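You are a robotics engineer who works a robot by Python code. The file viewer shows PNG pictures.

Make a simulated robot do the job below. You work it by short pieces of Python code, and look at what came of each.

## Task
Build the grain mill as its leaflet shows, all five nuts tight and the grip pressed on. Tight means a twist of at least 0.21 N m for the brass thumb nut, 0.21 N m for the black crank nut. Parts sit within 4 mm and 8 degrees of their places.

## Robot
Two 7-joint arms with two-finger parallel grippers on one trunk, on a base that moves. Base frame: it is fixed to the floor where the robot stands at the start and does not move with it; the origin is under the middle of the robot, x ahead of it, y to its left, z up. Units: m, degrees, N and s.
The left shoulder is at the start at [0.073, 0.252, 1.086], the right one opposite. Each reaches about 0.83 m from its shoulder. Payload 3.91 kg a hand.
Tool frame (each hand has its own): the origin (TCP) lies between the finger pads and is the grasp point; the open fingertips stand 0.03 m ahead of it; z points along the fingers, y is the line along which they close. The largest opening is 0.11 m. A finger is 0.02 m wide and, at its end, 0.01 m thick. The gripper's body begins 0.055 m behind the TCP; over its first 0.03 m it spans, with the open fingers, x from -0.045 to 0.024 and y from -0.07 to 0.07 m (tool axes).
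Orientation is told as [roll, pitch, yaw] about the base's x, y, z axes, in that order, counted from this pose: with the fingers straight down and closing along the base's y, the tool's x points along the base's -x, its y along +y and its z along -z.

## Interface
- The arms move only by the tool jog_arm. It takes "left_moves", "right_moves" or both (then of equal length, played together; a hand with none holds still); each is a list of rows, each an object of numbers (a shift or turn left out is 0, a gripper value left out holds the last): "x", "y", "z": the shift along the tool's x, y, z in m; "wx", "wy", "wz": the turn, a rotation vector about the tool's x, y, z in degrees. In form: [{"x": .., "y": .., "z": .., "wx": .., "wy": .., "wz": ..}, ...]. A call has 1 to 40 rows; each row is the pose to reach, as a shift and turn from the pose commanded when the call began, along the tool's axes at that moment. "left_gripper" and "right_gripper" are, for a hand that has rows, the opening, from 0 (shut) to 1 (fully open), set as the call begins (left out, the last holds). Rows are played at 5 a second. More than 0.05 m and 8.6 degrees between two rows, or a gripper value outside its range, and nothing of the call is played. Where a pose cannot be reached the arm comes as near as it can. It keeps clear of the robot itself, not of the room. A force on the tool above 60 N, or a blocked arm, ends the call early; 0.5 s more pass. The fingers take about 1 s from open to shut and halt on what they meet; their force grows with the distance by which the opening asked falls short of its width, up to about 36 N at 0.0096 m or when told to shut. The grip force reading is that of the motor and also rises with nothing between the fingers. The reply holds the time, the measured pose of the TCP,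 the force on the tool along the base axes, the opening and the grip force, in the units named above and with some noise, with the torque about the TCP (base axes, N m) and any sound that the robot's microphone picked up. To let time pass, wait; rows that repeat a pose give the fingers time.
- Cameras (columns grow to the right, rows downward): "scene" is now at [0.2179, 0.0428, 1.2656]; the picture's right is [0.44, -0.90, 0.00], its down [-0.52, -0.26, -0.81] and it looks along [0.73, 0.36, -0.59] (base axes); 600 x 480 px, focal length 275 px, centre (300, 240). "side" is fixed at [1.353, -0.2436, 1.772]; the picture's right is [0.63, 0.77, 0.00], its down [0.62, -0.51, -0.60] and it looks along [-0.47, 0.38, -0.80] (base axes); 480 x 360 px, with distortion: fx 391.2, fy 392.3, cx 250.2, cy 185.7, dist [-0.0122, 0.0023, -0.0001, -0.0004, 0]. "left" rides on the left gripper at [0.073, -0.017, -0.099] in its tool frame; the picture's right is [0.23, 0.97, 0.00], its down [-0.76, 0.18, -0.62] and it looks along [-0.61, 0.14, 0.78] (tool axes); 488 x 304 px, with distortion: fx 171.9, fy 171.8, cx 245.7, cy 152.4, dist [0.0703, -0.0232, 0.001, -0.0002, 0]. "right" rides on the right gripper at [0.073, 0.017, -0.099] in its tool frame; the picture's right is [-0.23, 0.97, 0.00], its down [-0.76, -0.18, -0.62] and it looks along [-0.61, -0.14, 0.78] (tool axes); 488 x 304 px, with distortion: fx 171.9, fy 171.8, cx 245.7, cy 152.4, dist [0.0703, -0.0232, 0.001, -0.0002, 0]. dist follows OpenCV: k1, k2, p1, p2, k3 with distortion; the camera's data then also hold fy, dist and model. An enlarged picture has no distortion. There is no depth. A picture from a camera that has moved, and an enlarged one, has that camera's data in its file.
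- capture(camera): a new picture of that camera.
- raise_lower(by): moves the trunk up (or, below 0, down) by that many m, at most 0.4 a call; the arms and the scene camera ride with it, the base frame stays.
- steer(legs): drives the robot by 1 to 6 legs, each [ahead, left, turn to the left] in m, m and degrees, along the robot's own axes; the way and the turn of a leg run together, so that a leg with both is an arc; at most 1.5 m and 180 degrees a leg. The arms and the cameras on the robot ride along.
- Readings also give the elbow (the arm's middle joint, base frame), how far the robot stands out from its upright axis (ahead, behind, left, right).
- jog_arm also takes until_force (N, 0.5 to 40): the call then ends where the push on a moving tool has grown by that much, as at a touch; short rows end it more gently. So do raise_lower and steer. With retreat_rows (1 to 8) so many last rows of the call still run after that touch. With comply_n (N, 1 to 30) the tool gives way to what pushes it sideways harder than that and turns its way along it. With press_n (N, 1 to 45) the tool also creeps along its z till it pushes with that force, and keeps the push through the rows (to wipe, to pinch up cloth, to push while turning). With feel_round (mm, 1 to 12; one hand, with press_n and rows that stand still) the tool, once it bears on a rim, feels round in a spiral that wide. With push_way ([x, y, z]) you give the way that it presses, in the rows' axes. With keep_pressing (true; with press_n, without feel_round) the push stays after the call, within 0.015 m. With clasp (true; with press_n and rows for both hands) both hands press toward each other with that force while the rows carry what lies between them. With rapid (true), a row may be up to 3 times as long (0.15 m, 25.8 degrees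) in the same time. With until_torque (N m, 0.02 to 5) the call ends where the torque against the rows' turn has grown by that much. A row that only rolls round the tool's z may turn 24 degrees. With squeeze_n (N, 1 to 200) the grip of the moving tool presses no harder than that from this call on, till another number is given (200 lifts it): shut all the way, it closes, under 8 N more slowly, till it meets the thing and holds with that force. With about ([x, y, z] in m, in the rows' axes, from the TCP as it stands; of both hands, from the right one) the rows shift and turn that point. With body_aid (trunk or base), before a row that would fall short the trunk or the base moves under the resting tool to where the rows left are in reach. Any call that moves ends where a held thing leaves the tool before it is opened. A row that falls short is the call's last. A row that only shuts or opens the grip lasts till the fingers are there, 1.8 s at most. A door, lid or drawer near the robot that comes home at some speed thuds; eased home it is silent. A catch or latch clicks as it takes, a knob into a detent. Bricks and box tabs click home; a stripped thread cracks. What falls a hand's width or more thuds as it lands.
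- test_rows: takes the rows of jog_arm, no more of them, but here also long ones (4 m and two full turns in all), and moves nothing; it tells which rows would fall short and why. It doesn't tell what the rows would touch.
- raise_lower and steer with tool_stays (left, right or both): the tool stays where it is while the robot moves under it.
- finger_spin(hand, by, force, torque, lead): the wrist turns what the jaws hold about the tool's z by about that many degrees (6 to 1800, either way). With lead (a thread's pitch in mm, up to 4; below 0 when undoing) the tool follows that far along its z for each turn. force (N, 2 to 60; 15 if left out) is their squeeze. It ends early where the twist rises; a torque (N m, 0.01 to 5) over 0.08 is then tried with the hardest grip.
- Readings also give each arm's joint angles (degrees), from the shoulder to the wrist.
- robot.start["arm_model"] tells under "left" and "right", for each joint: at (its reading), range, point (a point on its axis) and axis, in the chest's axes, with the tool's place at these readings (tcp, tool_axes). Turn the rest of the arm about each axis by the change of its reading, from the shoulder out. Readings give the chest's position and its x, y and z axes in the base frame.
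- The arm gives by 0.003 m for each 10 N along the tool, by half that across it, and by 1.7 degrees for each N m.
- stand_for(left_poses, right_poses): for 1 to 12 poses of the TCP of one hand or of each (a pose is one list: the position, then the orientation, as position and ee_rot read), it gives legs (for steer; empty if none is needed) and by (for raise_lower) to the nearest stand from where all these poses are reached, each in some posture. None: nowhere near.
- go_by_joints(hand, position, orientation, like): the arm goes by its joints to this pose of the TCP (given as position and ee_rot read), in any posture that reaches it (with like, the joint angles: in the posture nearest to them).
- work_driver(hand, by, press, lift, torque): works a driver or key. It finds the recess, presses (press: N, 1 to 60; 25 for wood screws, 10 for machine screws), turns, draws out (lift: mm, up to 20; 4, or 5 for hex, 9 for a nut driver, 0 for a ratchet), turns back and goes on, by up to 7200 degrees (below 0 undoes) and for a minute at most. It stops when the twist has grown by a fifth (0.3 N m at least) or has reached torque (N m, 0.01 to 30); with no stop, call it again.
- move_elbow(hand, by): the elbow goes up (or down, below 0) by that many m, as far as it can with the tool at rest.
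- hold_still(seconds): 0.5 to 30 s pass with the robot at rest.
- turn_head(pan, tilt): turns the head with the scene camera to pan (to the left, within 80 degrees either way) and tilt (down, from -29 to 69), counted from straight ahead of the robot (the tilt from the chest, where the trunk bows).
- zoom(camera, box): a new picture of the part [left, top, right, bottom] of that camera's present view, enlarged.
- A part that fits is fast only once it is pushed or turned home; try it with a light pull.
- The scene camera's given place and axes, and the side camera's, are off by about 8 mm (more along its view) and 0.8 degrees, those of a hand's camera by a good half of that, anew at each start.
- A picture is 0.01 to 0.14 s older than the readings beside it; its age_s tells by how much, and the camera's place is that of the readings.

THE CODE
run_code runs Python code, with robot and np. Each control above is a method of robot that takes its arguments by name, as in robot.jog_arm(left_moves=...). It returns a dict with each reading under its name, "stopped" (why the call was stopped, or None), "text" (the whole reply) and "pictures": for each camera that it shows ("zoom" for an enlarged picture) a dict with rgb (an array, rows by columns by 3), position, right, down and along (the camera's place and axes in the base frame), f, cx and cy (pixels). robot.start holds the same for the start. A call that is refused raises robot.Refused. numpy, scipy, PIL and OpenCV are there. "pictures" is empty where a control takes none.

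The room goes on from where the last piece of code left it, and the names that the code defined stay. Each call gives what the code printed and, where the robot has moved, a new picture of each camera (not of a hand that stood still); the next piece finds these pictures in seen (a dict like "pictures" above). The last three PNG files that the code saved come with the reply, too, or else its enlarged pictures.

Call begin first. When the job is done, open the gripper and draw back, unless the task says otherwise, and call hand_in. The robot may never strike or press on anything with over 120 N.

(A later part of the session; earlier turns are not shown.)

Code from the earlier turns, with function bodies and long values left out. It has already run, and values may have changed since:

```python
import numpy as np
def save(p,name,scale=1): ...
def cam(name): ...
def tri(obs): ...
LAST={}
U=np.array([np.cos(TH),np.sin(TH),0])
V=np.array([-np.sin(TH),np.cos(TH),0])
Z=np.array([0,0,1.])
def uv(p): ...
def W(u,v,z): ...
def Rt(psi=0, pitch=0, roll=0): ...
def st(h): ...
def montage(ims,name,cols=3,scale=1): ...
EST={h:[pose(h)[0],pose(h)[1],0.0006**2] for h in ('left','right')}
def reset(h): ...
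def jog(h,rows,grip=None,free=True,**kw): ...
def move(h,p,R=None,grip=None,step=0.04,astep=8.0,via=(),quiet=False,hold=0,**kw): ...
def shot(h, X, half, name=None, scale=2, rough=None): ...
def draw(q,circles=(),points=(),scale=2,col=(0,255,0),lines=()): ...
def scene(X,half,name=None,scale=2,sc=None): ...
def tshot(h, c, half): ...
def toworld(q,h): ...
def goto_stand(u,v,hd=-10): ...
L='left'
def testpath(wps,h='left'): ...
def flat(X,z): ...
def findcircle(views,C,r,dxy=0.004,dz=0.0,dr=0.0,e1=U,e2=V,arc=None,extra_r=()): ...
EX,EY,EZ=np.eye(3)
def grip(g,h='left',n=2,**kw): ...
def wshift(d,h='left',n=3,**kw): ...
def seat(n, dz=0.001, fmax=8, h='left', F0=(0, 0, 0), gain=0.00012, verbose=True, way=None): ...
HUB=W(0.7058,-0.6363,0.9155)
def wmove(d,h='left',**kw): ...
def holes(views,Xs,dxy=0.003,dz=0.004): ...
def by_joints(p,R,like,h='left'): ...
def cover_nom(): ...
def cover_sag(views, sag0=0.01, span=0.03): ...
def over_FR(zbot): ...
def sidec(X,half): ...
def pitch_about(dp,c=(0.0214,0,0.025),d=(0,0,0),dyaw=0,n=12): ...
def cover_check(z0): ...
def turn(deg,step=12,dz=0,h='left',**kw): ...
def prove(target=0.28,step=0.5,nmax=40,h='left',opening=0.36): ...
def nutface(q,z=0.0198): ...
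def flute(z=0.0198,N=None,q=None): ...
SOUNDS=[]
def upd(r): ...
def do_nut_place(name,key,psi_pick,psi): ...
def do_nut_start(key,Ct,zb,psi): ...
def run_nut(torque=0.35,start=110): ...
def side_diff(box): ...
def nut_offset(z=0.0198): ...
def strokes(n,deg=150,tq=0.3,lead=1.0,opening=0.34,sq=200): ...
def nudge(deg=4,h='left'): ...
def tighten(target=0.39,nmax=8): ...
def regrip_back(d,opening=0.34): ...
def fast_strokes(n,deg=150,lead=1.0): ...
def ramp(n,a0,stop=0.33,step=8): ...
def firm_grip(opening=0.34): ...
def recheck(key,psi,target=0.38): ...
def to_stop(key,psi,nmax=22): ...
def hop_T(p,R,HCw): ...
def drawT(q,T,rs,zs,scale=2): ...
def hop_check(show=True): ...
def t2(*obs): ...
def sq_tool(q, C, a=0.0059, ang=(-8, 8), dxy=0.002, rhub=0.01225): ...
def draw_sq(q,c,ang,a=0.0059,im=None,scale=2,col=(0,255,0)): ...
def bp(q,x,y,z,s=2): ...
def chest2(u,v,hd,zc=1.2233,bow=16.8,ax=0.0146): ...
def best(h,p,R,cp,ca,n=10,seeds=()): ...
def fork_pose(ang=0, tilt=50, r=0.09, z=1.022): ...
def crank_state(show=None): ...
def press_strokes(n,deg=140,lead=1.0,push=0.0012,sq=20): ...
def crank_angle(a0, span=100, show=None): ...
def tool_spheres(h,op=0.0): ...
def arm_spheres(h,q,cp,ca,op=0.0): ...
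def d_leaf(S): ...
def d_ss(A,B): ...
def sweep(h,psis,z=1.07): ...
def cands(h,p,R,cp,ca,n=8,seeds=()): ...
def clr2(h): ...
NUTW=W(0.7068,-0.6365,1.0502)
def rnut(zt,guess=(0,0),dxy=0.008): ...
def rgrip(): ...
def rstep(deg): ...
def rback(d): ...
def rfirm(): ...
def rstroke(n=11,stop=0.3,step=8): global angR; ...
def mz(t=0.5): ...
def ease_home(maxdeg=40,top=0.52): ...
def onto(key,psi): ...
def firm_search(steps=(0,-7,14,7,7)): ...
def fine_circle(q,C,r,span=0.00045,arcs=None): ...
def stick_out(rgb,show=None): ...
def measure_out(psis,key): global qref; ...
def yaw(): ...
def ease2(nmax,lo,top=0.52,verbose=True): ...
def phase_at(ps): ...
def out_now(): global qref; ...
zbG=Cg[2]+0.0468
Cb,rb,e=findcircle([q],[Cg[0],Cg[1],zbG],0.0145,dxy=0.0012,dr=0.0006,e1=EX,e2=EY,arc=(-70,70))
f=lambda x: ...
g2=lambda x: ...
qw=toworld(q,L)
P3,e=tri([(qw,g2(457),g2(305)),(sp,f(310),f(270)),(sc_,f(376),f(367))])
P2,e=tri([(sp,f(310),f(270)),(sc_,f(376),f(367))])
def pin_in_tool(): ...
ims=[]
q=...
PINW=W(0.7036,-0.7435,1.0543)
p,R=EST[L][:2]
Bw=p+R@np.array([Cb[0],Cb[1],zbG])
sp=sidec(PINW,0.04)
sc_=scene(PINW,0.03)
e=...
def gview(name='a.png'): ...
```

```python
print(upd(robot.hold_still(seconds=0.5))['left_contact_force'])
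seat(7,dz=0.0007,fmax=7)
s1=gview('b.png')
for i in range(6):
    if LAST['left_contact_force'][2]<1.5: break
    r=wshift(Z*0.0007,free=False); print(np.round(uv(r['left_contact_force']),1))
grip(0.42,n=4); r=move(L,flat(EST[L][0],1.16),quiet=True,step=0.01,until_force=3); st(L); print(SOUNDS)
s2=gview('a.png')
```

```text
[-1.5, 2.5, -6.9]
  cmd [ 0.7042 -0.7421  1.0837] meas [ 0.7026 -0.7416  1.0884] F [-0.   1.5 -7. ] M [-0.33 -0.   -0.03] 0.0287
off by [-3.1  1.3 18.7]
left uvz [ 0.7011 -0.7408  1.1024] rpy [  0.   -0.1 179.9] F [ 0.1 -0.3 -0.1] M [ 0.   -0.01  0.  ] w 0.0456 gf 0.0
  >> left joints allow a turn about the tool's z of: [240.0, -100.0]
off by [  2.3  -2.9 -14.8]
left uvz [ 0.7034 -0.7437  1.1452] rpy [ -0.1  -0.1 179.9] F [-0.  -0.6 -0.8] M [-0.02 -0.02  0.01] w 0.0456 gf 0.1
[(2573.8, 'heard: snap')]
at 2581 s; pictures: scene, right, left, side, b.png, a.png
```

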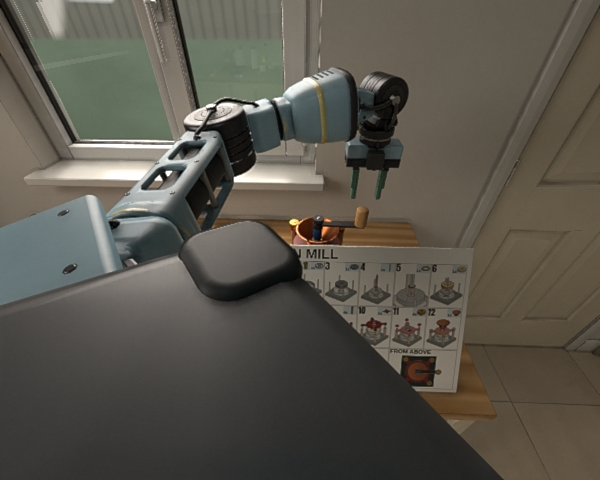

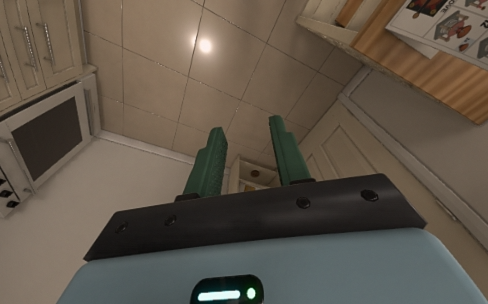

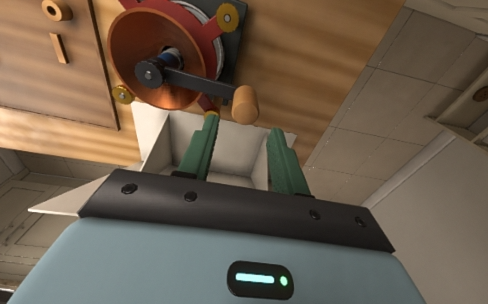

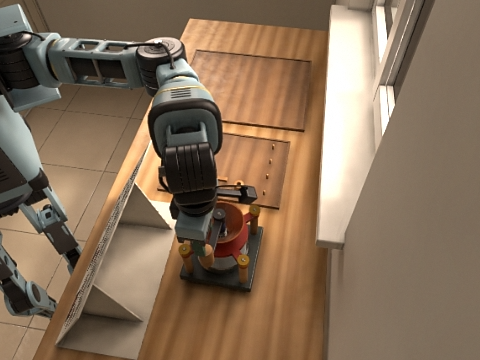

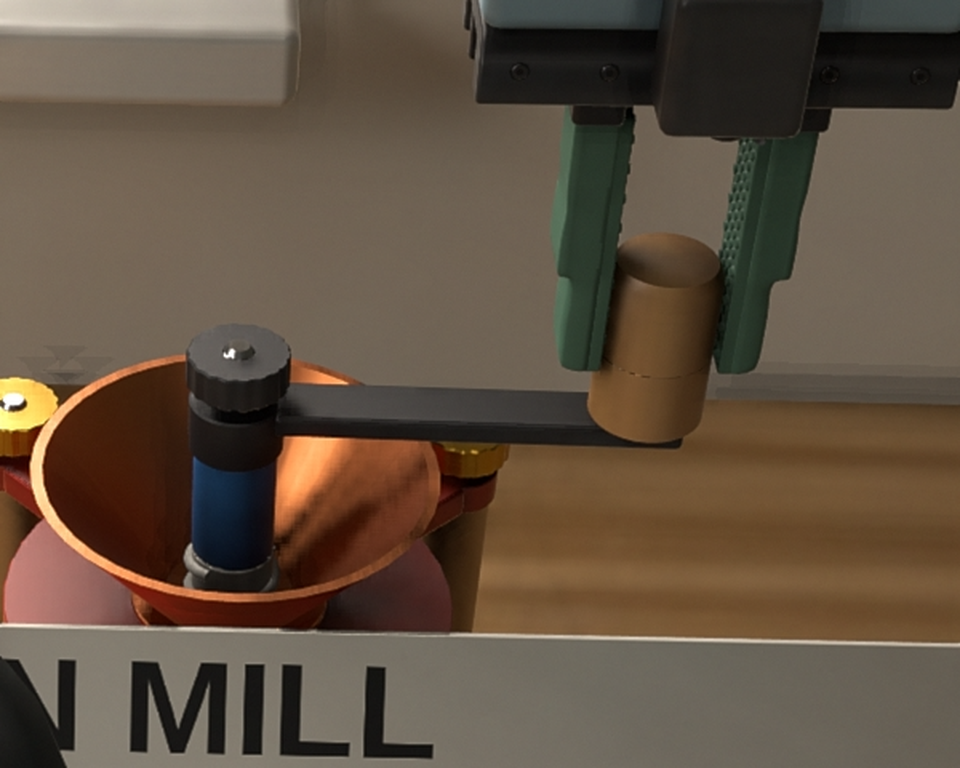

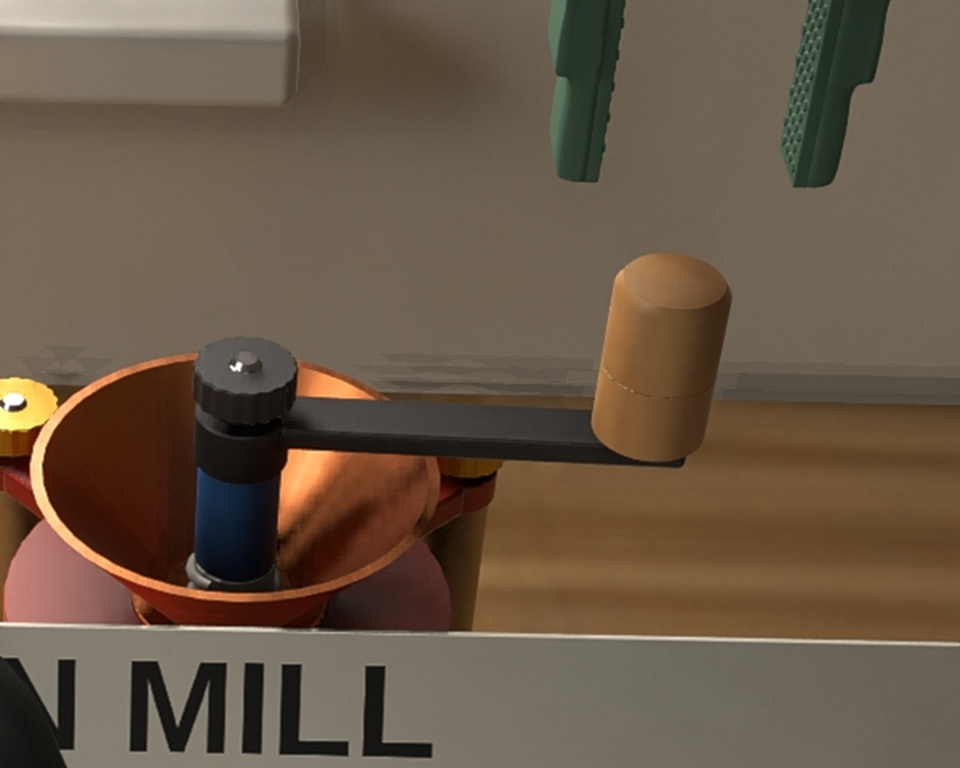

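```python
upd(robot.hold_still(seconds=1.0)); reset(L); print(LAST['chest position'],LAST['trunk travel left (down, up)']); clr2(L)
move(L,W(0.70,-0.69,1.17),Rt(180),quiet=True,step=0.02,hold=2); st(L)
h1=shot(L,W(0.705,-0.69,1.05),0.055)
move(L,W(0.70,-0.50,1.16),Rt(180),quiet=True,step=0.02,hold=2,via=[(W(0.70,-0.60,1.17),Rt(180))]); st(L); clr2(L)
s1=sidec(W(0.705,-0.68,1.03),0.075); c1=scene(W(0.705,-0.69,1.045),0.05)
views=[h1,s1,c1]
Cn,r_,e=findcircle(views,flat(NUTW,1.0502),0.0131,dxy=0.003,dz=0.003,extra_r=(0.0043,)); print('nut top',uv(Cn),e)
Cgr,r_,e=findcircle(views,W(0.703,-0.747,1.081),0.0131,dxy=0.004,dz=0.004); print('grip top',uv(Cgr),e)
Chp,r_,e=findcircle(views,flat(HUB,1.0155),0.0527,dxy=0.003,dz=0.002,extra_r=(0.0557,)); print('hopper rim',uv(Chp),e)
d=uv(Cgr-Cn); print('crank angle',np.degrees(np.arctan2(d[0],-d[1])),'radius',np.hypot(d[0],d[1]))
cs=[(Cn,0.0131),(Cgr,0.0131),(Chp,0.0557)]
montage([draw(v_,cs,scale=1) for v_ in views],'a.png',3,scale=1.1)
```

```text
[0.4208, -0.4219, 1.2637] [-0.517, -0.002]
   left q [104.  54. -89.  73. -88.  98.  70.] leaflet gap 0.115 other arm gap 0.38 chest z 1.2637
left uvz [ 0.7005 -0.6881  1.1705] rpy [  0.   -0.1 179.9] F [-0.3 -0.1  0.4] M [-0.01 -0.02  0.  ] w 0.0456 gf 0.1
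left uvz [ 0.6975 -0.5002  1.1618] rpy [   0.    -0.2 -179.7] F [-0.  -0.6 -0.5] M [-0.01 -0.    0.  ] w 0.0456 gf 0.1
   left q [106.  91. -84.  97. -88. 106.  58.] leaflet gap 0.167 other arm gap 0.38 chest z 1.2637
nut top [ 0.7066 -0.6373  1.0494] 0.56
grip top [ 0.703  -0.7454  1.0814] 0.6
hopper rim [ 0.7059 -0.6359  1.0147] 0.62
crank angle -1.907387639689688 radius 0.1081599278845915
at 2587 s; pictures: scene, left, side, a.png
```

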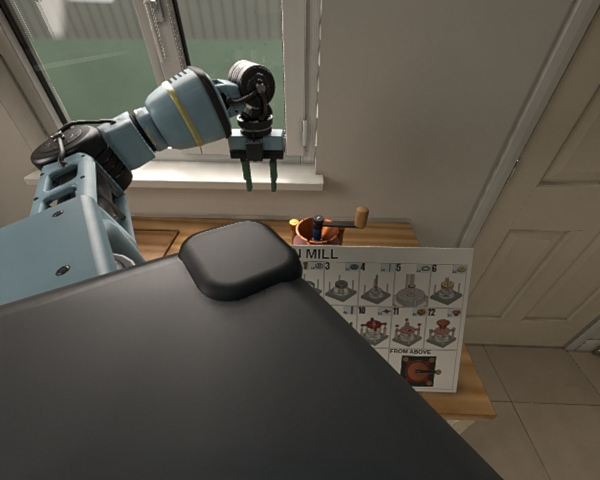

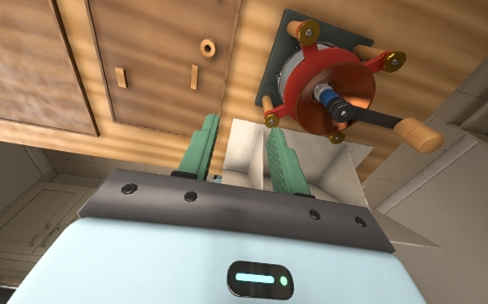

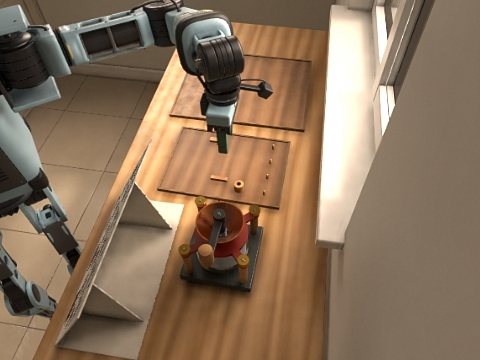

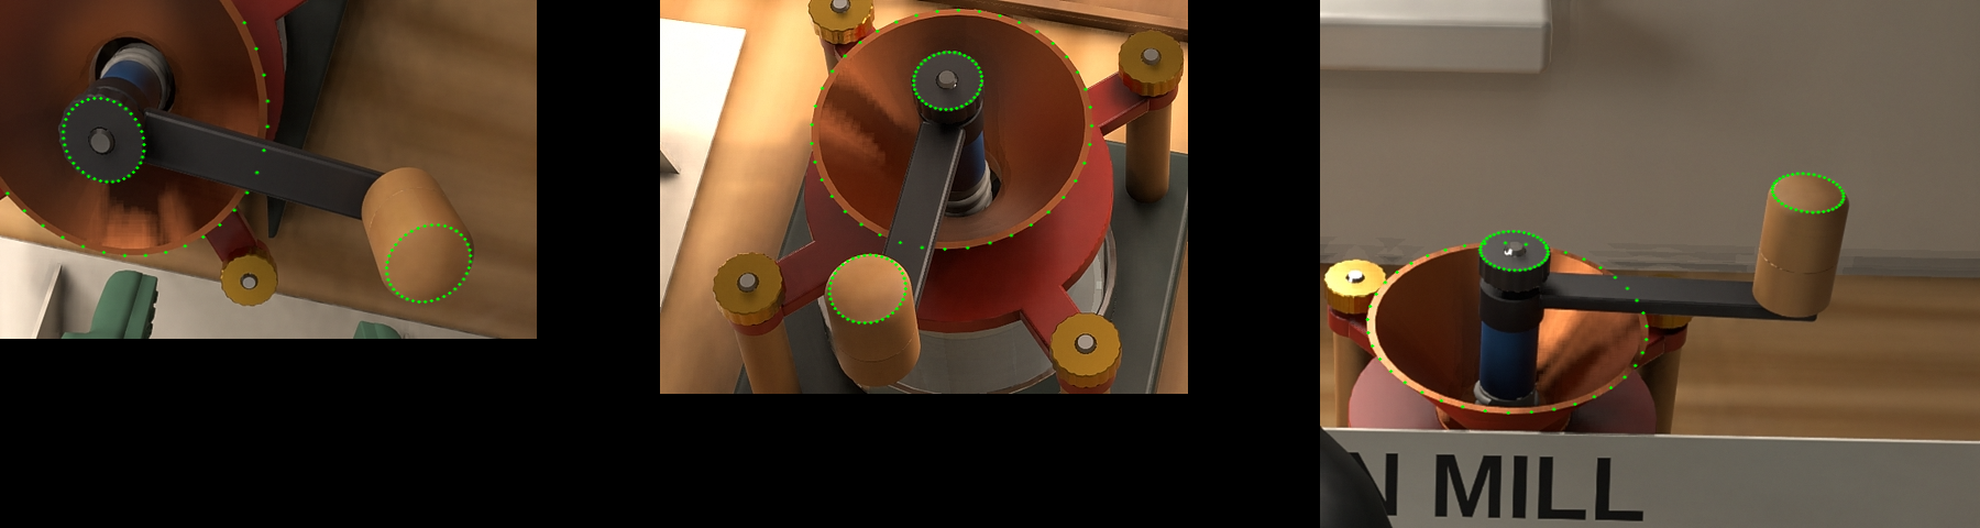

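```python
Rv=Rt(262,-50); Pv=W(0.70,-0.45,0.99)
t=testpath([(W(0.70,-0.42,1.10),Rt(230)),(W(0.70,-0.43,1.06),Rv),(Pv,Rv)]); print(t)
if t.startswith('every'):
    move(L,W(0.70,-0.42,1.10),Rt(230),quiet=True,step=0.02); move(L,W(0.70,-0.43,1.06),Rv,quiet=True,step=0.02); clr2(L)
    r=move(L,Pv,Rv,quiet=True,step=0.015,until_force=3,hold=2,grip=1.0); clr2(L); st(L)
    v1=shot(L,flat(HUB,0.925),0.075); save(v1,'a.png',2.2)
save(sidec(flat(HUB,0.94),0.12),'b.png',2)
```

```text
every row is in reach
   left q [ 115.  113. -113.   85.  -47.   73.   97.] leaflet gap 0.16 other arm gap 0.38 chest z 1.2638
   left q [ 118.  109. -129.   82.  -41.   63.   87.] leaflet gap 0.138 other arm gap 0.38 chest z 1.2638
left uvz [ 0.6991 -0.4486  0.9894] rpy [  0.1 -50.2 -98. ] F [-0.1  0.3  0.3] M [0.01 0.01 0.  ] w 0.1097 gf 0.1
at 2595 s; pictures: scene, left, side, a.png, b.png
```

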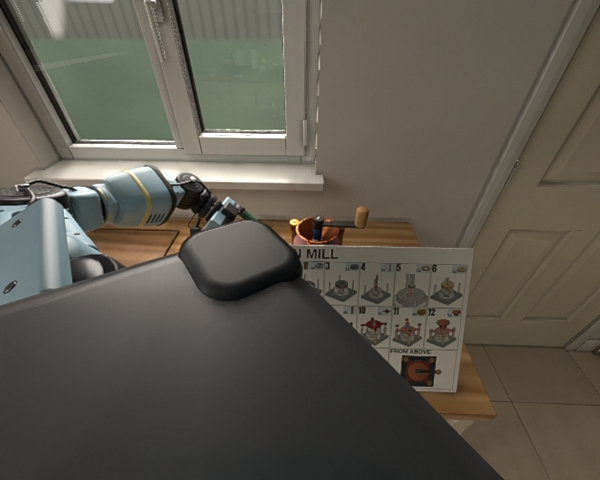

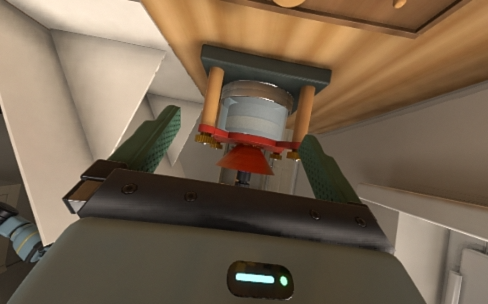

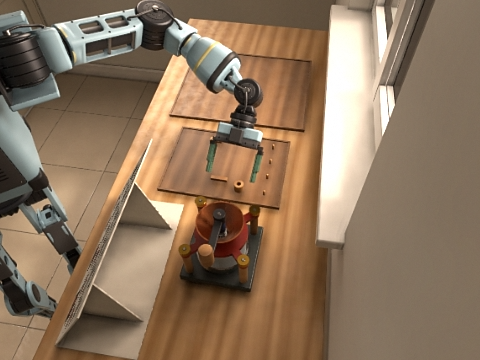

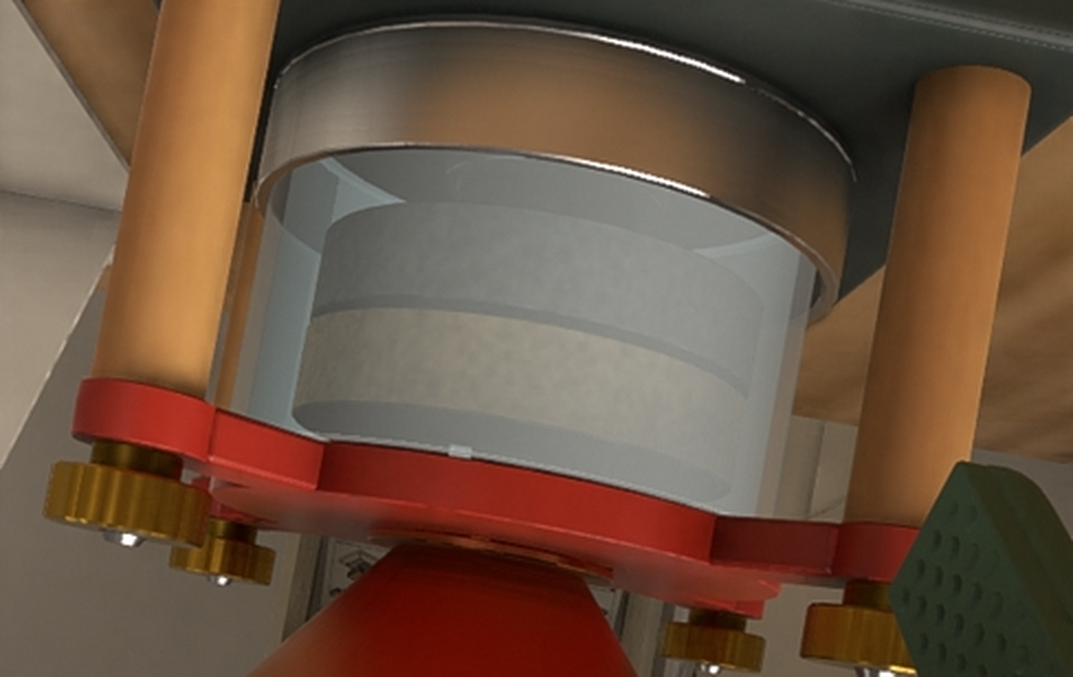

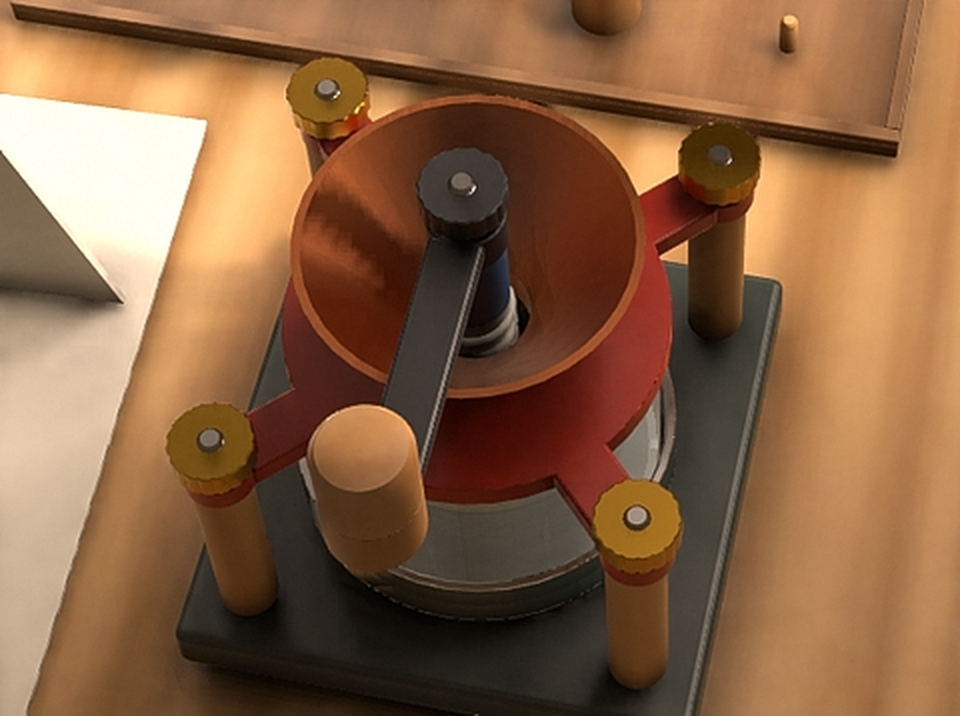

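```python
s2=sidec(flat(HUB,0.915),0.085)
def edge_fit(views,r,z,dz=0.002,arc=None,dr=0.0008):
    C,r_,e=findcircle(views,flat(HUB,z),r,dxy=0.004,dz=dz,dr=dr,arc=arc); print('  r',round(r_,4),'offset',np.round(uv(C-flat(HUB,z))*1000,1),'z',round(C[2],4),e); return C,r_
print('pan rim'); Cp,rp=edge_fit([v1,s2],0.0642,0.8955,dz=0.003)
lines=[]
for vv in (v1,s2):
    d=flat(HUB-vv['position'],0); d/=np.linalg.norm(d); D=np.linalg.norm(flat(HUB-vv['position'],0)); n=np.cross(Z,d); L_=[]
    for rr in (0.060,):
        a=np.arcsin(rr/D)
        for sg in (-1,1):
            X=HUB+rr*(sg*n*np.cos(a)-d*np.sin(a)); L_.append((flat(X,0.897),flat(X,0.958)))
    lines.append(L_)
montage([draw(v1,[(flat(HUB,Cp[2]),rp),(flat(HUB,0.9145),0.05,(255,255,0))],lines=lines[0],scale=2.2)],'a.png',1)
montage([draw(s2,[(flat(HUB,Cp[2]),rp)],lines=lines[1],scale=2.2)],'b.png',1)
```

```text
pan rim
  r 0.0631 offset [-2.2 -4.1  3.8] z 0.8993 0.35
at 2595 s; pictures: a.png, b.png
```

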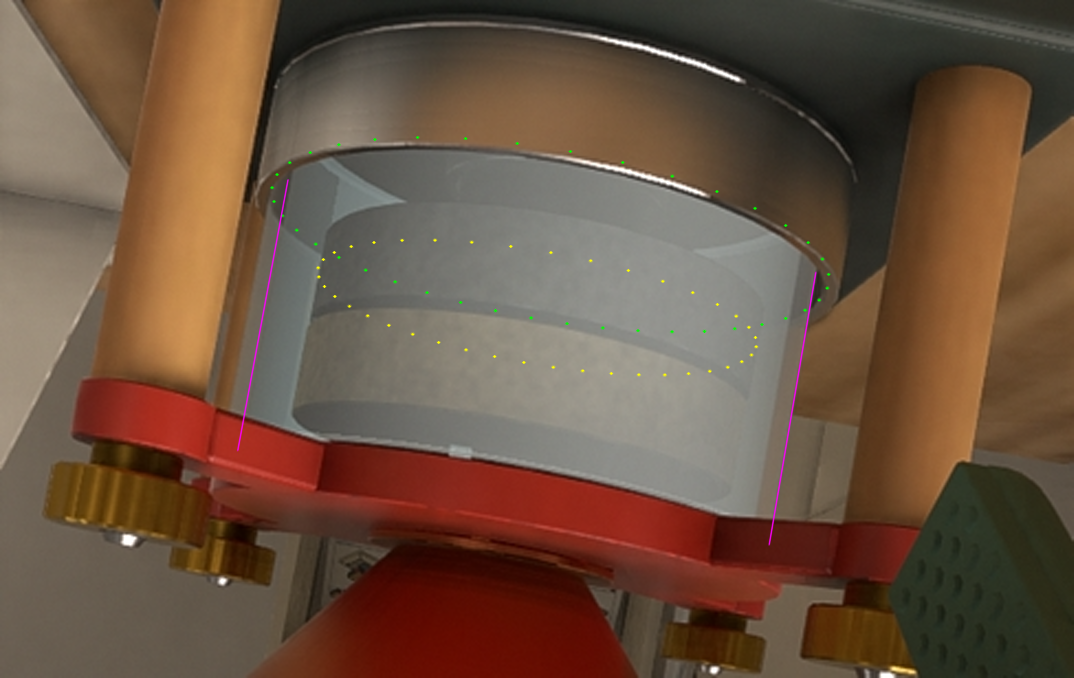

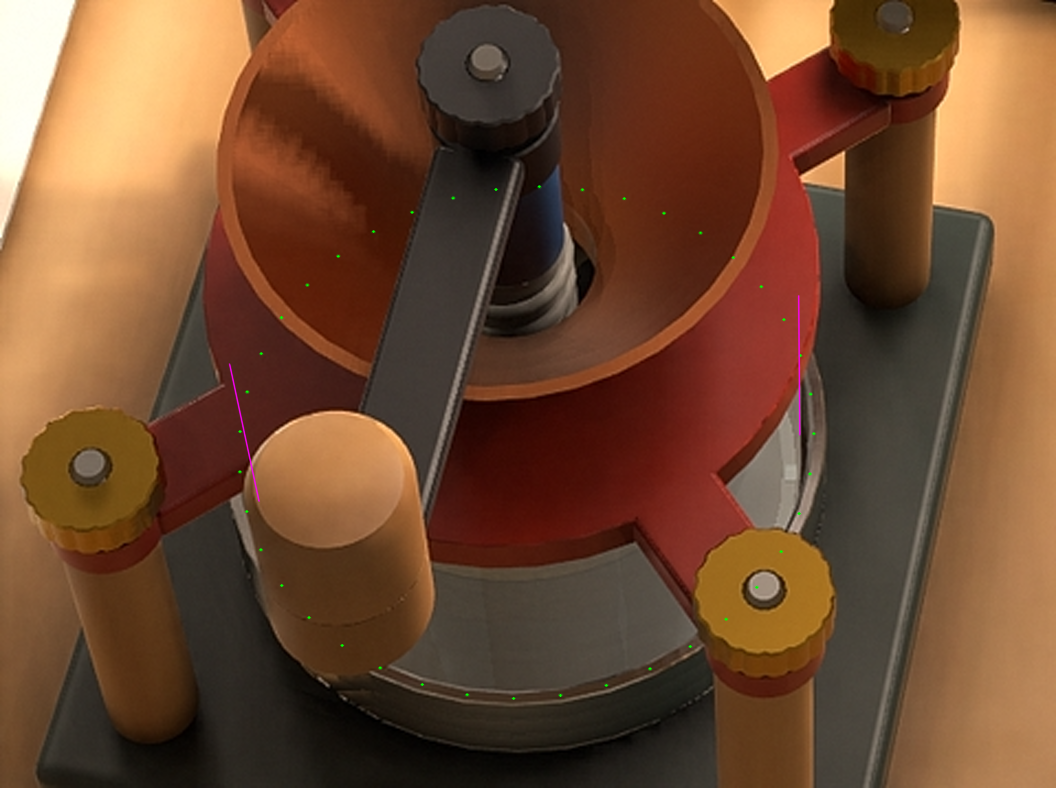

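```python
move(L,W(0.70,-0.42,1.07),Rv,quiet=True,step=0.02); move(L,W(0.69,-0.40,1.13),Rt(230),quiet=True,step=0.02); move(L,W(0.68,-0.40,1.18),Rt(120),quiet=True,step=0.02); clr2(L)
jog('right',[{'x':0}]*3,grip=1.0)
goto_stand(-0.22,-0.50); st(L); upd(robot.hold_still(seconds=3))
print('leaflet shift',side_diff([55,290,150,352]),SOUNDS,LAST['stops so far'])
s1=sidec(W(0.705,-0.68,1.0),0.11)
Cn2,r_,e=findcircle([s1],Cn,0.0131,dxy=0.003,extra_r=(0.0043,)); Cg2,r_,e2=findcircle([s1],Cgr,0.0131,dxy=0.004); print('nut',uv(Cn2),e,'grip',uv(Cg2),e2)
montage([robot.start['pictures']['side'],cam('side')],'a.png',2,scale=1.6); save(s1,'b.png',1.8)
```

```text
left q [100. 105. -74. 100. -87. 109. -12.] leaflet gap 0.125 other arm gap 0.38 chest z 1.2646
off by [-2.9  6.5 14.7]
steer None (array([-0.2176, -0.5007]), -9.6)
left uvz [ 0.418  -0.2935  1.1817] rpy [ -0.1   0.2 120.1] F [ 0.6 -0.1  0.2] M [0.02 0.01 0.03] w 0.1097 gf 0.1
leaflet shift (np.float32(-0.03), np.float32(-0.01), 0.99) [(2573.8, 'heard: snap')] 1
nut [ 0.707  -0.6366  1.0494] 0.73 grip [ 0.7029 -0.7448  1.0814] 0.83
at 2611 s; pictures: scene, right, left, side, a.png, b.png
```

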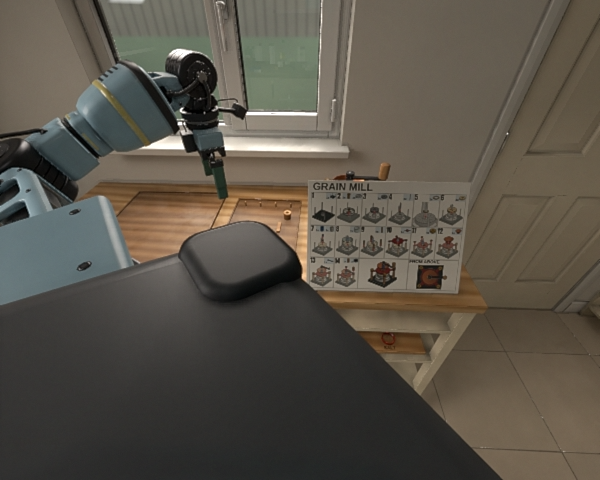

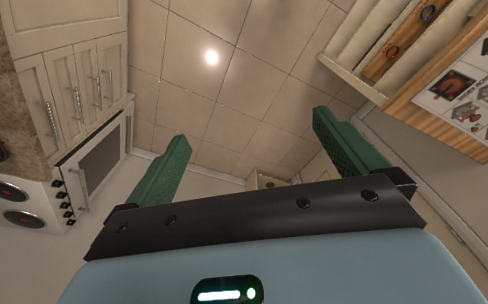

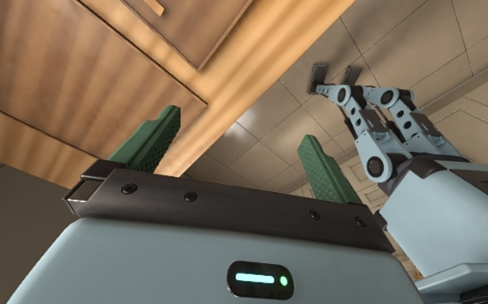

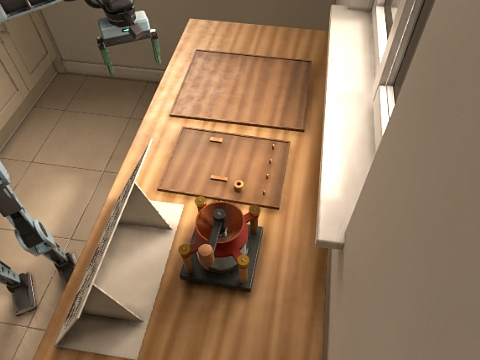

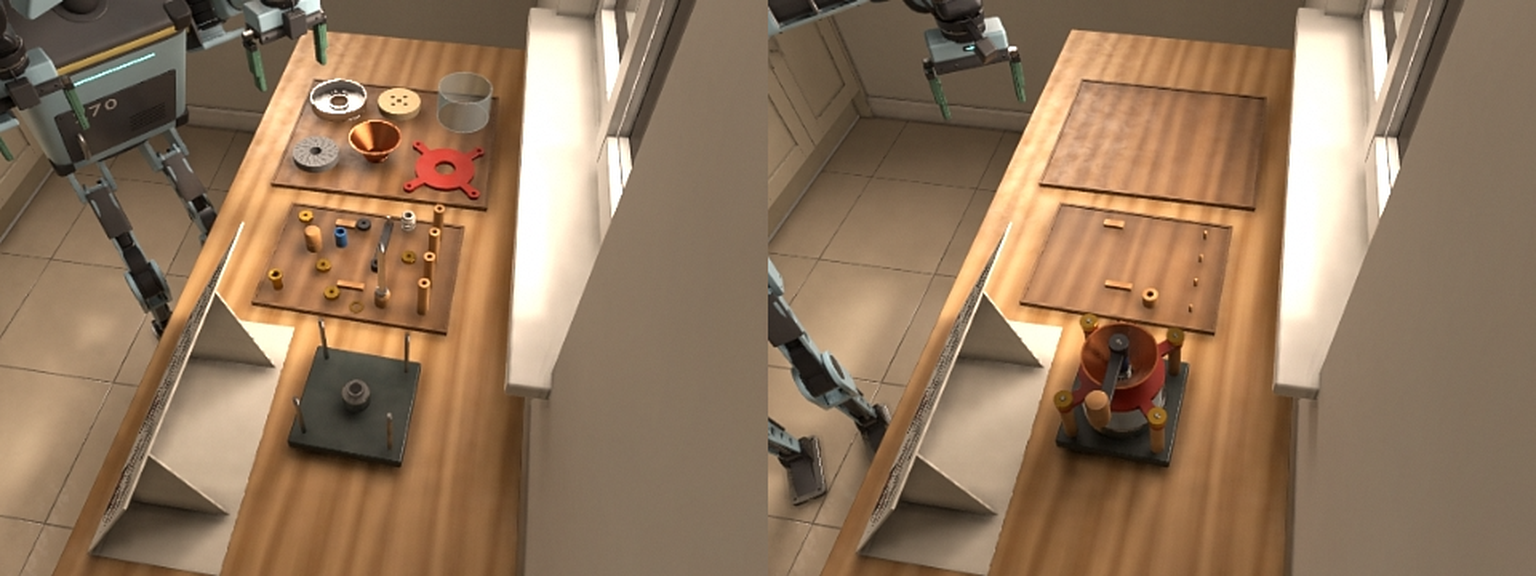

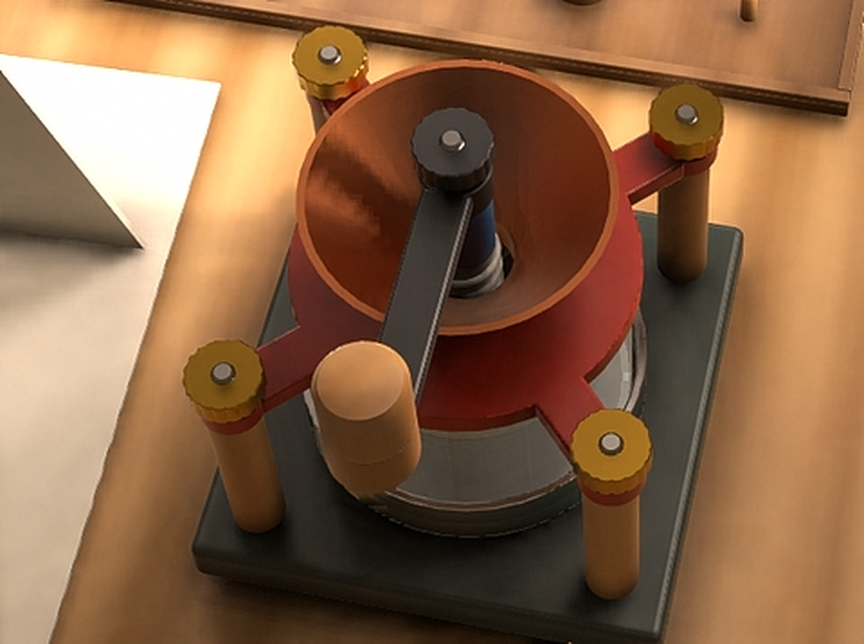

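Request:
hand_in()

```text
Handed in.
```

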